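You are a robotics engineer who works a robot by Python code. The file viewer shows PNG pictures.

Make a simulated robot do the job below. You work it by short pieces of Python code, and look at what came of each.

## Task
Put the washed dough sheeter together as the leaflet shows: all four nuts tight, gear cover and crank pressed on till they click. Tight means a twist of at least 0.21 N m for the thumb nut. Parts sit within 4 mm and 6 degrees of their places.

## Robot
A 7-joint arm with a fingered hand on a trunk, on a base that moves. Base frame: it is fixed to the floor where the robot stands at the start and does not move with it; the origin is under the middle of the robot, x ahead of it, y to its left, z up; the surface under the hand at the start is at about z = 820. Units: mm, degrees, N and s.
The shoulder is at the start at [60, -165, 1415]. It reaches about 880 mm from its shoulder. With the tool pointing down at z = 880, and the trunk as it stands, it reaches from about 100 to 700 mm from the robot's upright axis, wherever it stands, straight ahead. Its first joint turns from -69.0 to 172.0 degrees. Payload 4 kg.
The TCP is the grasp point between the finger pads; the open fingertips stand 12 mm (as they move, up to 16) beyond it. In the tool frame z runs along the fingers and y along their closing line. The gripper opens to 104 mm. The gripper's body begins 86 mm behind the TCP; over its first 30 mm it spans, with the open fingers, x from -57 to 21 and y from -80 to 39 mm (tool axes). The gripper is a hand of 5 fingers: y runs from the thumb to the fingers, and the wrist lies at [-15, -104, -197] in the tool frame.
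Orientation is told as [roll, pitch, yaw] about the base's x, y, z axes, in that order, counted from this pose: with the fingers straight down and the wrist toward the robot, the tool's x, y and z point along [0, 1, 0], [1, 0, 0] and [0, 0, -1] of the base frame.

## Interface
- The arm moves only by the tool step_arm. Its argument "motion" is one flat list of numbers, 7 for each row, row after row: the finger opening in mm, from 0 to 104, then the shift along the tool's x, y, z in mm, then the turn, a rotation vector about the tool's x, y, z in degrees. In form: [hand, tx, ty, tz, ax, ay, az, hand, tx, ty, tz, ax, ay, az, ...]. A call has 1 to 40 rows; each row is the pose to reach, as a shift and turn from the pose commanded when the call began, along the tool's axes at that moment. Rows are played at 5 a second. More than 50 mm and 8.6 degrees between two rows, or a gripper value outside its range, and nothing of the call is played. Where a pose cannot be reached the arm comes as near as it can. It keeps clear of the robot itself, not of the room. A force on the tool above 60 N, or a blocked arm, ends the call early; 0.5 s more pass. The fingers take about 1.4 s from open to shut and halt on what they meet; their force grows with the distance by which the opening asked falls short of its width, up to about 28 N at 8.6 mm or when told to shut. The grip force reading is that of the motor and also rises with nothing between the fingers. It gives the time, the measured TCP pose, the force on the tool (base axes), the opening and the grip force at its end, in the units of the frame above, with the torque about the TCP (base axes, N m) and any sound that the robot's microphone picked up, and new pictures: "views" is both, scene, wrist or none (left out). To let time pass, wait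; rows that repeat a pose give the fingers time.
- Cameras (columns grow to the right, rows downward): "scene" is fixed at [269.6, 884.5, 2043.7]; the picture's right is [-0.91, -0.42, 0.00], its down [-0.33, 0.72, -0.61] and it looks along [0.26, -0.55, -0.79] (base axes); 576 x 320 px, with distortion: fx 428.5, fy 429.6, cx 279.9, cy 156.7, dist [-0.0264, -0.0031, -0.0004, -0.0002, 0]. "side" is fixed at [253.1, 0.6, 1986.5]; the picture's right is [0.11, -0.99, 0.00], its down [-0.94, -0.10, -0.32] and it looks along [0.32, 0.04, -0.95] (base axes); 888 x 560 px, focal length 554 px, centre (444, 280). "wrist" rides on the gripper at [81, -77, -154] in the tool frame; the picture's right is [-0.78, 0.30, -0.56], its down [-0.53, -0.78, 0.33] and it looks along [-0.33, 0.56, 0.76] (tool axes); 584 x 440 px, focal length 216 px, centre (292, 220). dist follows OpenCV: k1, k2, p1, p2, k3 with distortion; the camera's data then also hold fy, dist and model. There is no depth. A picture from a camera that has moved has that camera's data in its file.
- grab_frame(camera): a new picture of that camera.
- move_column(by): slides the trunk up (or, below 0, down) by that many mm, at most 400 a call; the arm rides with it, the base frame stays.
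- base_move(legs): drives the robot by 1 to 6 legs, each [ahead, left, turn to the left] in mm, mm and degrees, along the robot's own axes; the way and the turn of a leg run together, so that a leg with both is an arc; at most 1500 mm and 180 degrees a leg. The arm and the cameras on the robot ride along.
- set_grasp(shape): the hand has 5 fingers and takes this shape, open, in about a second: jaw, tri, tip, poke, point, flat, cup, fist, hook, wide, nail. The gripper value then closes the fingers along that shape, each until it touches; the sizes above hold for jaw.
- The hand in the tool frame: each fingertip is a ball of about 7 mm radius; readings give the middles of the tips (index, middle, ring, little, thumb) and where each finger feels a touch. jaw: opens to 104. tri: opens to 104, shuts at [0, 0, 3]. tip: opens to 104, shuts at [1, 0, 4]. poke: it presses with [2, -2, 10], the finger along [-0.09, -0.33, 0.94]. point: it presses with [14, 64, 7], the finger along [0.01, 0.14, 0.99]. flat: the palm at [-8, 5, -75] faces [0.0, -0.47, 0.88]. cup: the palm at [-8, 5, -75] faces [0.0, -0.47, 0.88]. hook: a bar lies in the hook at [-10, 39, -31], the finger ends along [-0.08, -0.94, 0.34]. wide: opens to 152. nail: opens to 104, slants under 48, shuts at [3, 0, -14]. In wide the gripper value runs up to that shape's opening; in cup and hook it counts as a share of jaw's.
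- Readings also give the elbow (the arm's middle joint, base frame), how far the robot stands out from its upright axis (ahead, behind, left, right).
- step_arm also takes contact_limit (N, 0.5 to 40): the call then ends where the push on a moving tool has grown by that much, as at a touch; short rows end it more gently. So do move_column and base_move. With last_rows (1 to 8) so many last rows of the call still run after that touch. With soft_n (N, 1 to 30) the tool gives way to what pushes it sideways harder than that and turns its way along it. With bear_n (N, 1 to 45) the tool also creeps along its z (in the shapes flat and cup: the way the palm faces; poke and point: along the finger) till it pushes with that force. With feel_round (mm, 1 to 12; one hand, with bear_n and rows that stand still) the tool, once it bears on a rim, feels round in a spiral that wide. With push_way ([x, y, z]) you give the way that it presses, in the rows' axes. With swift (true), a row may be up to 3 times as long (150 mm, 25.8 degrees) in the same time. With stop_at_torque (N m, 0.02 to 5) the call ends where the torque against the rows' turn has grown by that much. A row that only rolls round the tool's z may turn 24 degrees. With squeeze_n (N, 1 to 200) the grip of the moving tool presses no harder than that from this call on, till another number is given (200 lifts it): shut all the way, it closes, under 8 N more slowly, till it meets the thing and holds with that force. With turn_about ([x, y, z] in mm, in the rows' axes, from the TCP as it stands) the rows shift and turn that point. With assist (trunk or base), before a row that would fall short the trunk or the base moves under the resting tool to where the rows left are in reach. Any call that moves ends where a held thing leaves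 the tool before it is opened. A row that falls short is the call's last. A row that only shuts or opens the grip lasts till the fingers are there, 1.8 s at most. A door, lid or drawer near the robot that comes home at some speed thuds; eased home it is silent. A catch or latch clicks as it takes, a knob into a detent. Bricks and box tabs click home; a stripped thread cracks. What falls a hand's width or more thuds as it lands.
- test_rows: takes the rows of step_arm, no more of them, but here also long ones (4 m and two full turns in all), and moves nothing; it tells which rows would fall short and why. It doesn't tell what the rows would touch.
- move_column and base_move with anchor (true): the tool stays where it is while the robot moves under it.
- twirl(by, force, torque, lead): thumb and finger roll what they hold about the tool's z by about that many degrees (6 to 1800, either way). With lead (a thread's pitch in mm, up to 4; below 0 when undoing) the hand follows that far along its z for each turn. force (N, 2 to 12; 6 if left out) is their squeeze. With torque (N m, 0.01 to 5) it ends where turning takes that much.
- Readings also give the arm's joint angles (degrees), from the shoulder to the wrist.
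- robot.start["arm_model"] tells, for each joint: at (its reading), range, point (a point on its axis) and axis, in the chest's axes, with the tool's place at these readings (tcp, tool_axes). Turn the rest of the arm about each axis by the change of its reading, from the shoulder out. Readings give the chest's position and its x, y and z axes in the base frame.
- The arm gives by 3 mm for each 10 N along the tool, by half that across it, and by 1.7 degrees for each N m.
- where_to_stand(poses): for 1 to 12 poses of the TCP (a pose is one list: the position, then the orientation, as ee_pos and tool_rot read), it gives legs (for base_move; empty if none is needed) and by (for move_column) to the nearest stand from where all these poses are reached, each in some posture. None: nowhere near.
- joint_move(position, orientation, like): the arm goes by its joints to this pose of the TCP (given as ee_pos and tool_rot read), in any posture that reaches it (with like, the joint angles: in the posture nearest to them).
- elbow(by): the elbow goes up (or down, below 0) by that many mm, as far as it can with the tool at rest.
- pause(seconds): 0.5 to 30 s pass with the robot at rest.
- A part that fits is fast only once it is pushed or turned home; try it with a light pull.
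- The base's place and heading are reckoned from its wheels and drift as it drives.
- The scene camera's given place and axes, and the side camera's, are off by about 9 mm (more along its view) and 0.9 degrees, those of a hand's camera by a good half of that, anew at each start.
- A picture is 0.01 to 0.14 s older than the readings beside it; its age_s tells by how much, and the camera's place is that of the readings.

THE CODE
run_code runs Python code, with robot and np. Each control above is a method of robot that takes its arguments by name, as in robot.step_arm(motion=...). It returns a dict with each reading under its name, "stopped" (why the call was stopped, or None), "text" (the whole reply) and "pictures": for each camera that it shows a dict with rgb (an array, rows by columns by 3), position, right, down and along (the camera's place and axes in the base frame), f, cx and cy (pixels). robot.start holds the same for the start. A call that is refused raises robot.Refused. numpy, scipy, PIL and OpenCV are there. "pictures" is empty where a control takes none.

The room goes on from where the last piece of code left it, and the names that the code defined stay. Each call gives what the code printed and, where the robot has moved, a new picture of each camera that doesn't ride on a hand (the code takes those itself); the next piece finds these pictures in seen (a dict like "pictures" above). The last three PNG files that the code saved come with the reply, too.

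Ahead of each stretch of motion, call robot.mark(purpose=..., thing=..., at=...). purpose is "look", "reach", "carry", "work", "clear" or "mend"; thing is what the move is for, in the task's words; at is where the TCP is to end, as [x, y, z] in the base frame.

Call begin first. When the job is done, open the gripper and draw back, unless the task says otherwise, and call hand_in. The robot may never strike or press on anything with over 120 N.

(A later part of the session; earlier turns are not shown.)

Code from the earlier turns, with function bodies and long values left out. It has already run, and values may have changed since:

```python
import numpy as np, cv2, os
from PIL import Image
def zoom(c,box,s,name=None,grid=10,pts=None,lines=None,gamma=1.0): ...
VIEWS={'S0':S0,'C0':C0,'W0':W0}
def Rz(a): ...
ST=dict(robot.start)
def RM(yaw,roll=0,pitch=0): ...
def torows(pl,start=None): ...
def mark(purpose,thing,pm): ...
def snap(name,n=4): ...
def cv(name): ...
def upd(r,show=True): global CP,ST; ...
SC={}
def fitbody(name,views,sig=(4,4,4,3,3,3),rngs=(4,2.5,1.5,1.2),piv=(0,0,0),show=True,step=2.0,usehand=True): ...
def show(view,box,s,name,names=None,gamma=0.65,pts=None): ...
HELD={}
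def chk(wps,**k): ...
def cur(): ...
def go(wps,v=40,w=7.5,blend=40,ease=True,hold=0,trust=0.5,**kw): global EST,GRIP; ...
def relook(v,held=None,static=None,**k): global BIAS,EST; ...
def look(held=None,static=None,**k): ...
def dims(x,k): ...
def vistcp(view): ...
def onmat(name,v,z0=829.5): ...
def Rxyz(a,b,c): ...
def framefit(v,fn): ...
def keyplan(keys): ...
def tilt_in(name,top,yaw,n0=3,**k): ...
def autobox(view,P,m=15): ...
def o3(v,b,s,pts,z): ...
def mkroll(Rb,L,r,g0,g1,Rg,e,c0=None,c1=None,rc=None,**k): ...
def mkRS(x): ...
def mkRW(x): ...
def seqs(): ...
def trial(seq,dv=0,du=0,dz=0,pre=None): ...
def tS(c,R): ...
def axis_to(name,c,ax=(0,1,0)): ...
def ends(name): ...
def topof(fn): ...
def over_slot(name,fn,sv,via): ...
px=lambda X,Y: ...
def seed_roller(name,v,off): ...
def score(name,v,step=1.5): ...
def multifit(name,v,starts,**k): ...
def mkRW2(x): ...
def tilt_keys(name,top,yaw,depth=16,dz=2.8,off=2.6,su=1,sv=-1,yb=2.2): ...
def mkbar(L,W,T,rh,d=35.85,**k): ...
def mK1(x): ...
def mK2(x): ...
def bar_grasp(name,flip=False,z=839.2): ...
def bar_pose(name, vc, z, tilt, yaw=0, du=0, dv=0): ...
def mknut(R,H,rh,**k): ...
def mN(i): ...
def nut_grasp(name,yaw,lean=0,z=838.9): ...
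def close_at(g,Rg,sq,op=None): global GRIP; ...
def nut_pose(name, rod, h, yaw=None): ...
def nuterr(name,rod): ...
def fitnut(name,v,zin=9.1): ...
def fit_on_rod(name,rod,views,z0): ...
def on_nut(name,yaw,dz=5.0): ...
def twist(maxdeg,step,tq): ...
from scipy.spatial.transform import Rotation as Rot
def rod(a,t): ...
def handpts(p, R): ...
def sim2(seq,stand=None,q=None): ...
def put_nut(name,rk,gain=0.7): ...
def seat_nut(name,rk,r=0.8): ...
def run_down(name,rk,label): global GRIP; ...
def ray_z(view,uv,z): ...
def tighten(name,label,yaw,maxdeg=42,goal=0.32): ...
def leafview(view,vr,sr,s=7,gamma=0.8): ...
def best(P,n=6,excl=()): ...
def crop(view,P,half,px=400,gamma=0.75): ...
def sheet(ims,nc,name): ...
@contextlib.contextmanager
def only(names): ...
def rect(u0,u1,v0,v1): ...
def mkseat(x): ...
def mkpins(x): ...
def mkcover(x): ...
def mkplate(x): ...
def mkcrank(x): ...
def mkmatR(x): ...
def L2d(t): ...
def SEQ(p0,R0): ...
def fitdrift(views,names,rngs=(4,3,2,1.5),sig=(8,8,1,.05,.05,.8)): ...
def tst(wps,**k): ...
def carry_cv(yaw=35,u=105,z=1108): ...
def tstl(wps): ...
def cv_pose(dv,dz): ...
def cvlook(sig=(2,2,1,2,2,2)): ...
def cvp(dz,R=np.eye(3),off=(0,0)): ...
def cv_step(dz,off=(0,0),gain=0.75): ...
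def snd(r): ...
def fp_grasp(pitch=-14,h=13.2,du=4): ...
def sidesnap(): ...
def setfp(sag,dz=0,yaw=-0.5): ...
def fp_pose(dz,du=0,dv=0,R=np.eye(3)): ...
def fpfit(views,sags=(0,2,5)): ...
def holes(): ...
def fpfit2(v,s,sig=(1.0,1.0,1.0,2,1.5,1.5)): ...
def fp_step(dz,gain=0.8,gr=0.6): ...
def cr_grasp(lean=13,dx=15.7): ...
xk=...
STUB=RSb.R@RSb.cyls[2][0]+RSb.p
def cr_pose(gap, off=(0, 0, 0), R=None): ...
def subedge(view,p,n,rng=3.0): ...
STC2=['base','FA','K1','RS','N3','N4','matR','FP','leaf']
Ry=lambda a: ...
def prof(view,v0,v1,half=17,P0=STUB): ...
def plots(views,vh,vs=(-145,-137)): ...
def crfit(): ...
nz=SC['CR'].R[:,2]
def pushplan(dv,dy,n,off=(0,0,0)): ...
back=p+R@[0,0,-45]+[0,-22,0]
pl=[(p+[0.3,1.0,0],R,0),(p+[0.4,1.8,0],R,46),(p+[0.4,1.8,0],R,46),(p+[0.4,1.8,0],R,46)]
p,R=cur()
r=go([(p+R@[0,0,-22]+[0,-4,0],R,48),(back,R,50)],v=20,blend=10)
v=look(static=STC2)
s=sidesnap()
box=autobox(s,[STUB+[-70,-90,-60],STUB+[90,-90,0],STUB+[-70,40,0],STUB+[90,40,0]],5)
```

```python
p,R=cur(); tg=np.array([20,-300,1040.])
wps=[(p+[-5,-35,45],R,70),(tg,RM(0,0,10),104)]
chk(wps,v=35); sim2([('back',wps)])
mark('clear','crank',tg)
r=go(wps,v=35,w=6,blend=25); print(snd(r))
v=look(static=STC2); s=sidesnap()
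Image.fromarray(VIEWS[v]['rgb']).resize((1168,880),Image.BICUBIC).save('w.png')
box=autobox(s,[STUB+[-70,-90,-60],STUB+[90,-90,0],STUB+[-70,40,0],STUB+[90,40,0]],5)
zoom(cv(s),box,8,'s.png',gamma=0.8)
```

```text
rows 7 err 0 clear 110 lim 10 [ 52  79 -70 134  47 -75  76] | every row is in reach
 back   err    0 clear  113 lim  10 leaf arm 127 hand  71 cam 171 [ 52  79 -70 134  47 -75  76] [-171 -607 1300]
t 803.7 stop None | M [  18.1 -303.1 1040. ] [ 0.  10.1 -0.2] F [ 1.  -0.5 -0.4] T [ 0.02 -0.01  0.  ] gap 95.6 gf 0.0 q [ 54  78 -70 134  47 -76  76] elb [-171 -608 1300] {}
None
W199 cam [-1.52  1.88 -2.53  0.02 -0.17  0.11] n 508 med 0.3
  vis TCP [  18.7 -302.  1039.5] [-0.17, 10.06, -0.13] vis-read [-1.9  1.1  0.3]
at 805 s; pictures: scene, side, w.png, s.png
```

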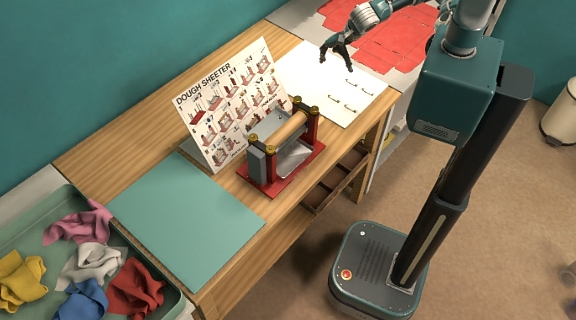

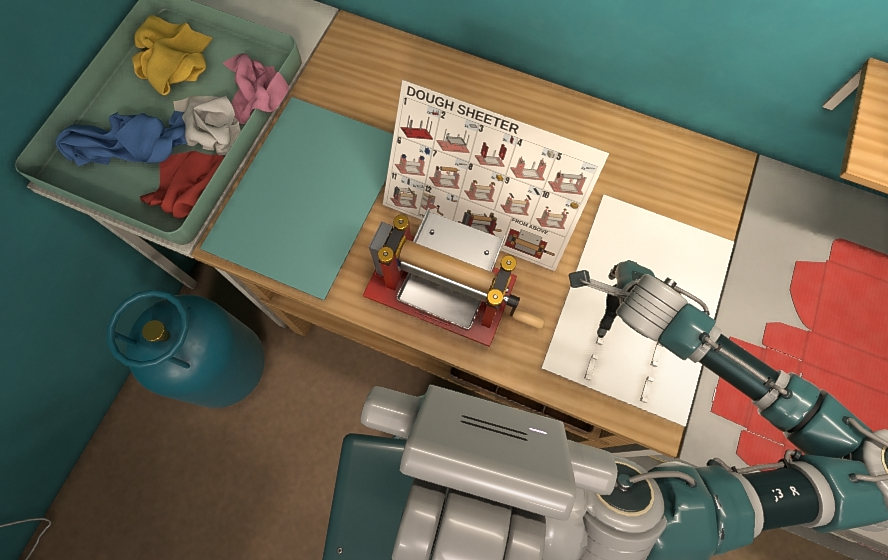

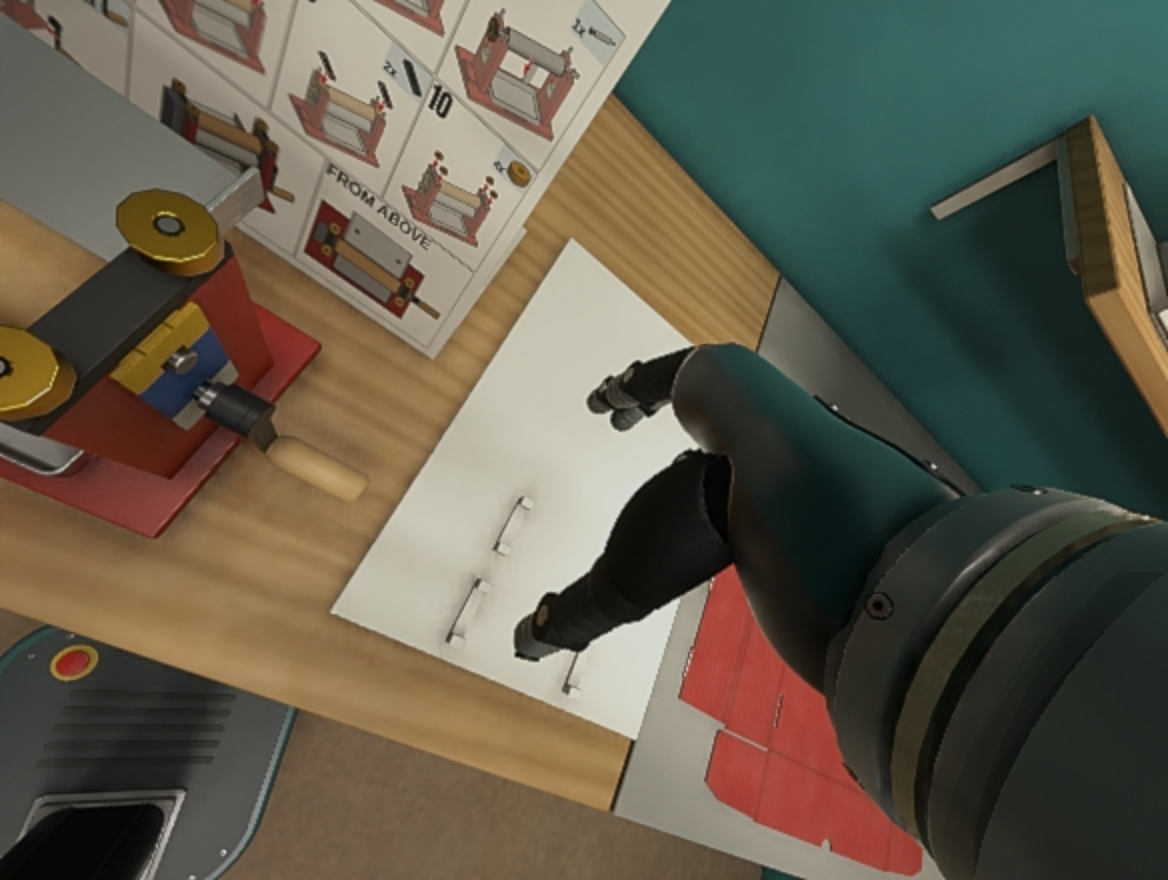

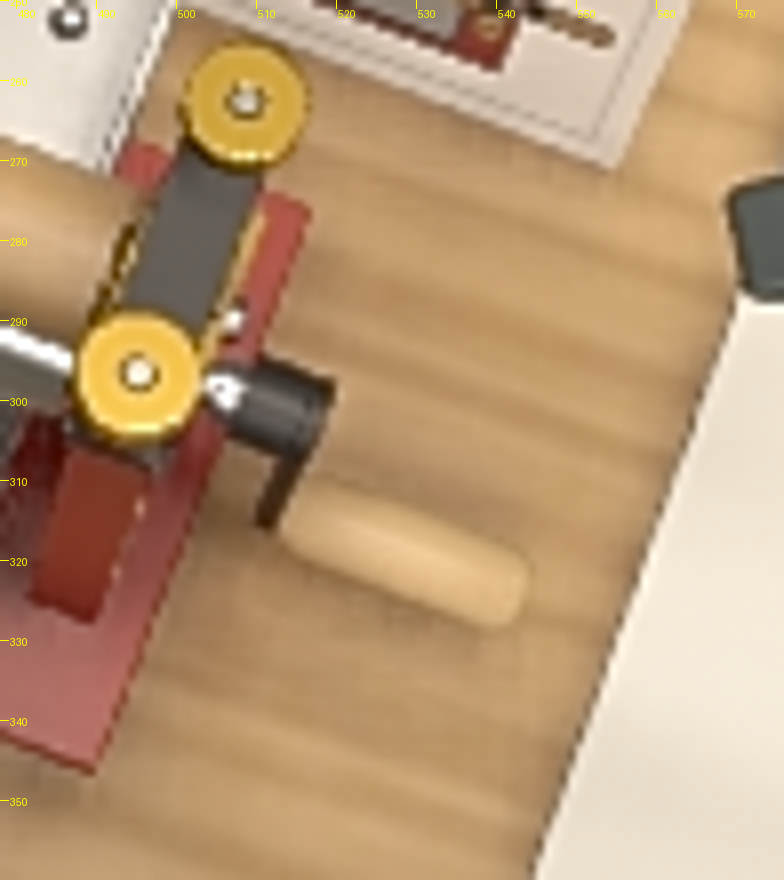

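```python
b=SC['CR']; best=[]
for th in range(86,112,3):
    b.p=np.array([1.0,-154.8,915.6]); b.R=Ry(th)@Rz(90)
    fitbody('CR',[v,s],sig=(1,1,1,2,3,2),rngs=(2,1.5,1.2),step=1.5,show=False); best.append((score('CR',v)+score('CR',s),b.p.copy(),b.R.copy()))
best.sort(key=lambda t:-t[0])
for sc,pp,RR in best[:4]:
    arm=-RR[:,1]; print(round(sc,1),np.round(pp,1),'axis',np.round(RR[:,0],3),'arm from plumb %.1f'%np.degrees(np.arctan2(arm[0],-arm[2])),'socket-stub',np.round(pp+RR@[xk[4],0,0]-STUB,1))
b.p,b.R=best[0][1:]
show(v,np.array([0,80,200,280]),5,'w.png',names=['CR','N3','N4','K1','FA'])
box=autobox(s,[[-100,-230,825],[120,-230,825],[-100,170,825],[120,170,1010]],8)
show(s,box,4.5,'s.png',names=['CR','CV','FP','RS','RW','N1','N2','N3','N4'] if 'N1' in SC else ['CR','CV','FP','RS','RW','N3','N4'])
snap('C900',6); zoom(VIEWS['C900'],np.array([225,85,345,205]),8,'c.png',gamma=0.8)
print(list(SC))
```

```text
463.9 [  -0.4 -155.4  913.9] axis [ 0.021  1.    -0.012] arm from plumb -2.6 socket-stub [-1.2 13.6 -2.2]
427.5 [  -0.  -155.3  914.3] axis [-0.02   1.     0.001] arm from plumb -1.5 socket-stub [-1.7 13.6 -1.5]
426.5 [  -0.  -155.3  914.3] axis [-0.022  1.    -0.002] arm from plumb -1.6 socket-stub [-1.7 13.6 -1.5]
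404.0 [  -0.5 -155.4  914. ] axis [ 0.038  0.999 -0.013] arm from plumb -5.2 socket-stub [-0.9 13.5 -2.1]
['matR', 'CR', 'leaf', 'base', 'pins', 'RW', 'N3', 'N2', 'FP', 'CV', 'rods', 'seat', 'tray', 'matL', 'W1', 'W2', 'U1', 'U2', 'Y1', 'Y2', 'FB', 'FA', 'RS', 'K1', 'K2', 'N1', 'N4']
at 808 s; pictures: w.png, s.png, c.png
```

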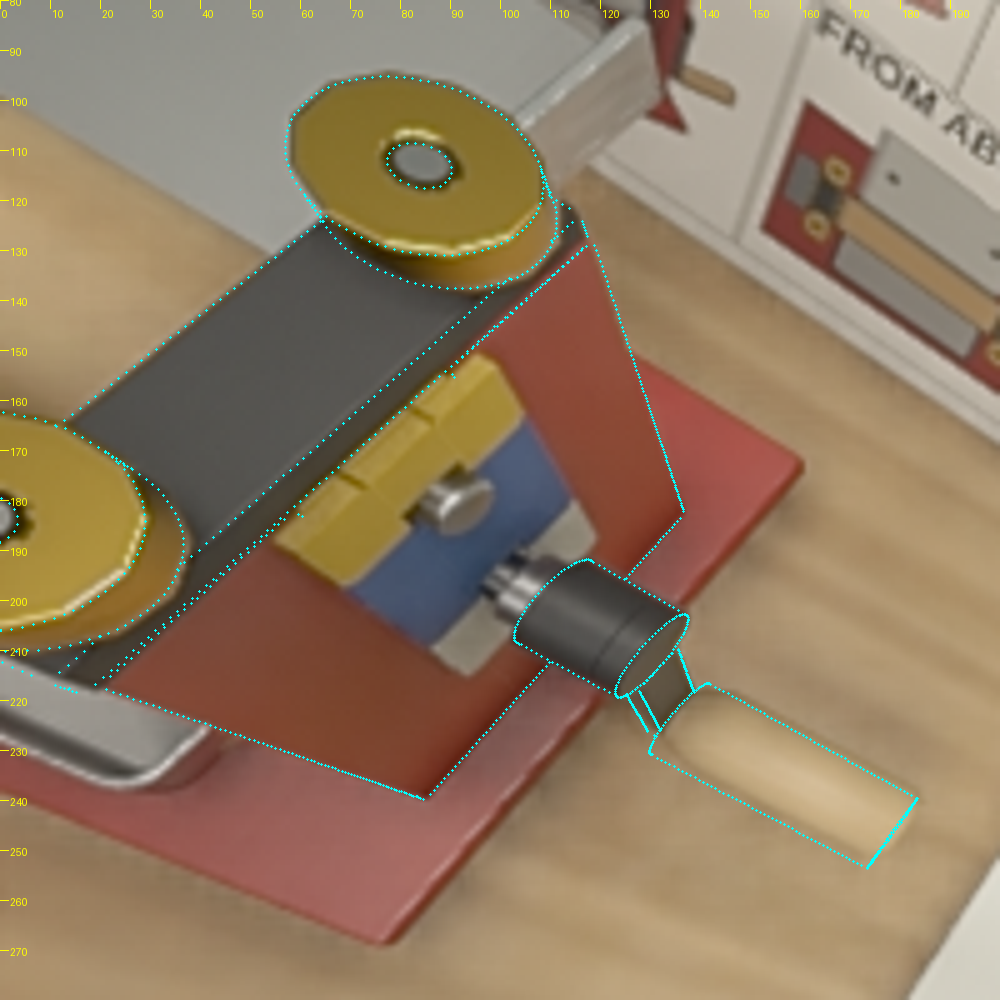

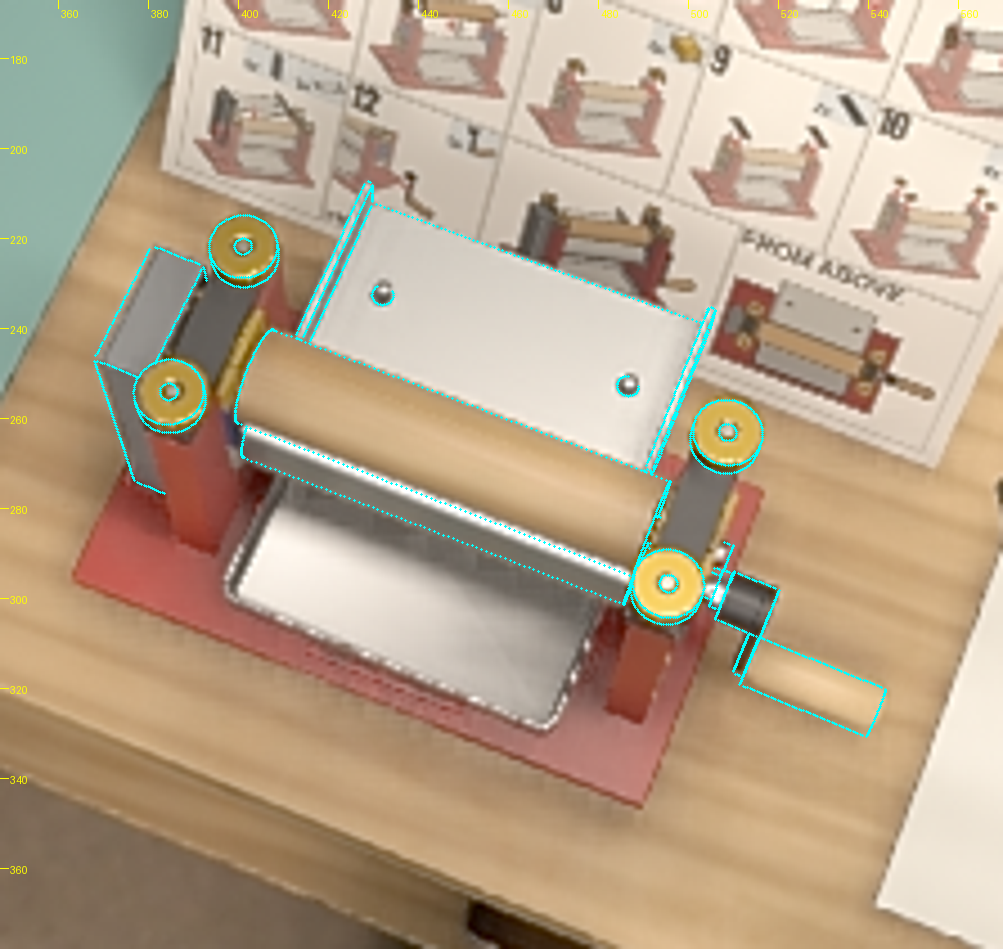

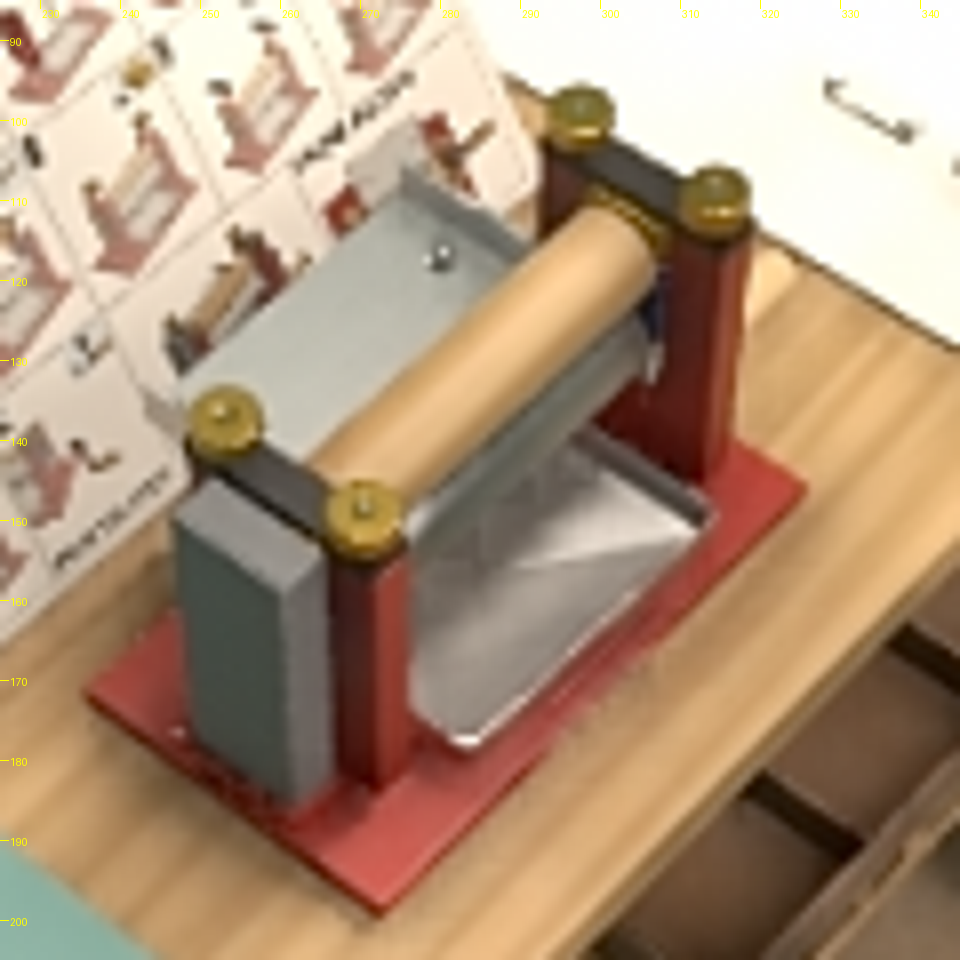

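```python
s2=sidesnap()
A=VIEWS[s]['f32']; B=VIEWS[s2]['f32']
d=np.abs(A-B).mean(2); print('max diff machine area',d[200:350,355:550].max().round(1),'mean',d[200:350,355:550].mean().round(2))
st=robot.start['pictures']['side']['rgb']
Image.fromarray(np.vstack([st[:470],np.clip(B,0,255).astype(np.uint8)[:470]])).save('cmp.png')
print(ST['finger_gap'],ST['ft_force'])
```

```text
max diff machine area 1.8 mean 0.31
95.6 [0.8, -0.8, -0.4]
at 810 s; pictures: cmp.png
```

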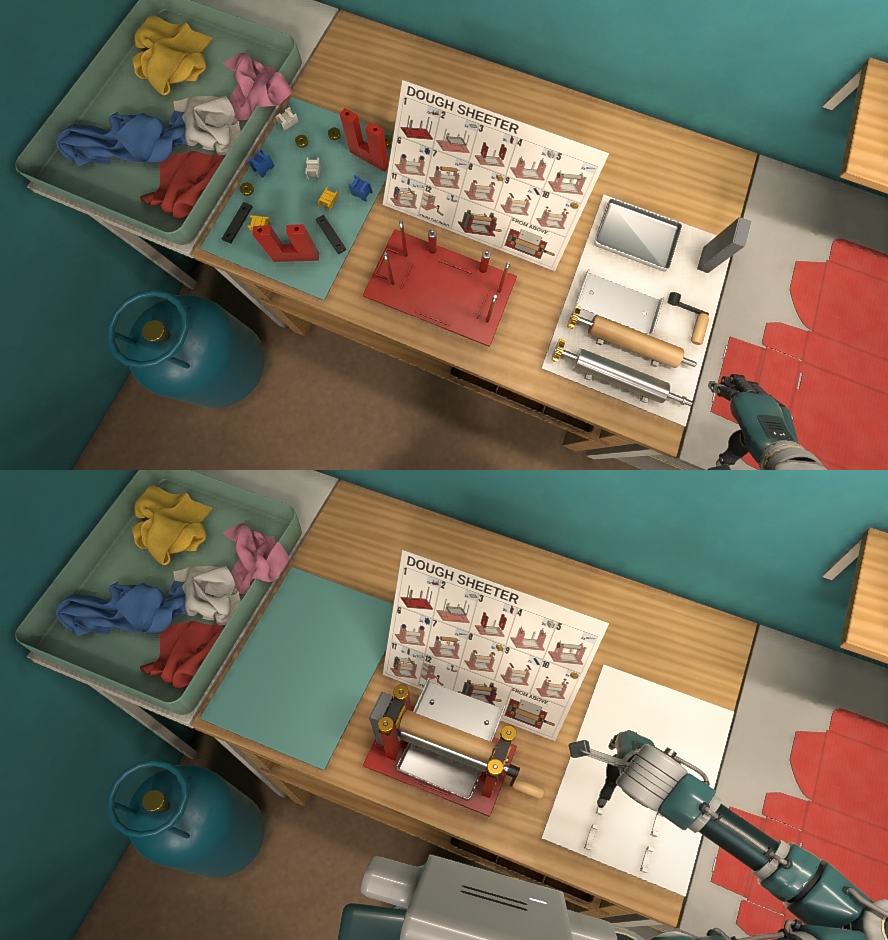

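Request:
hand_in()

```text
Handed in.
```

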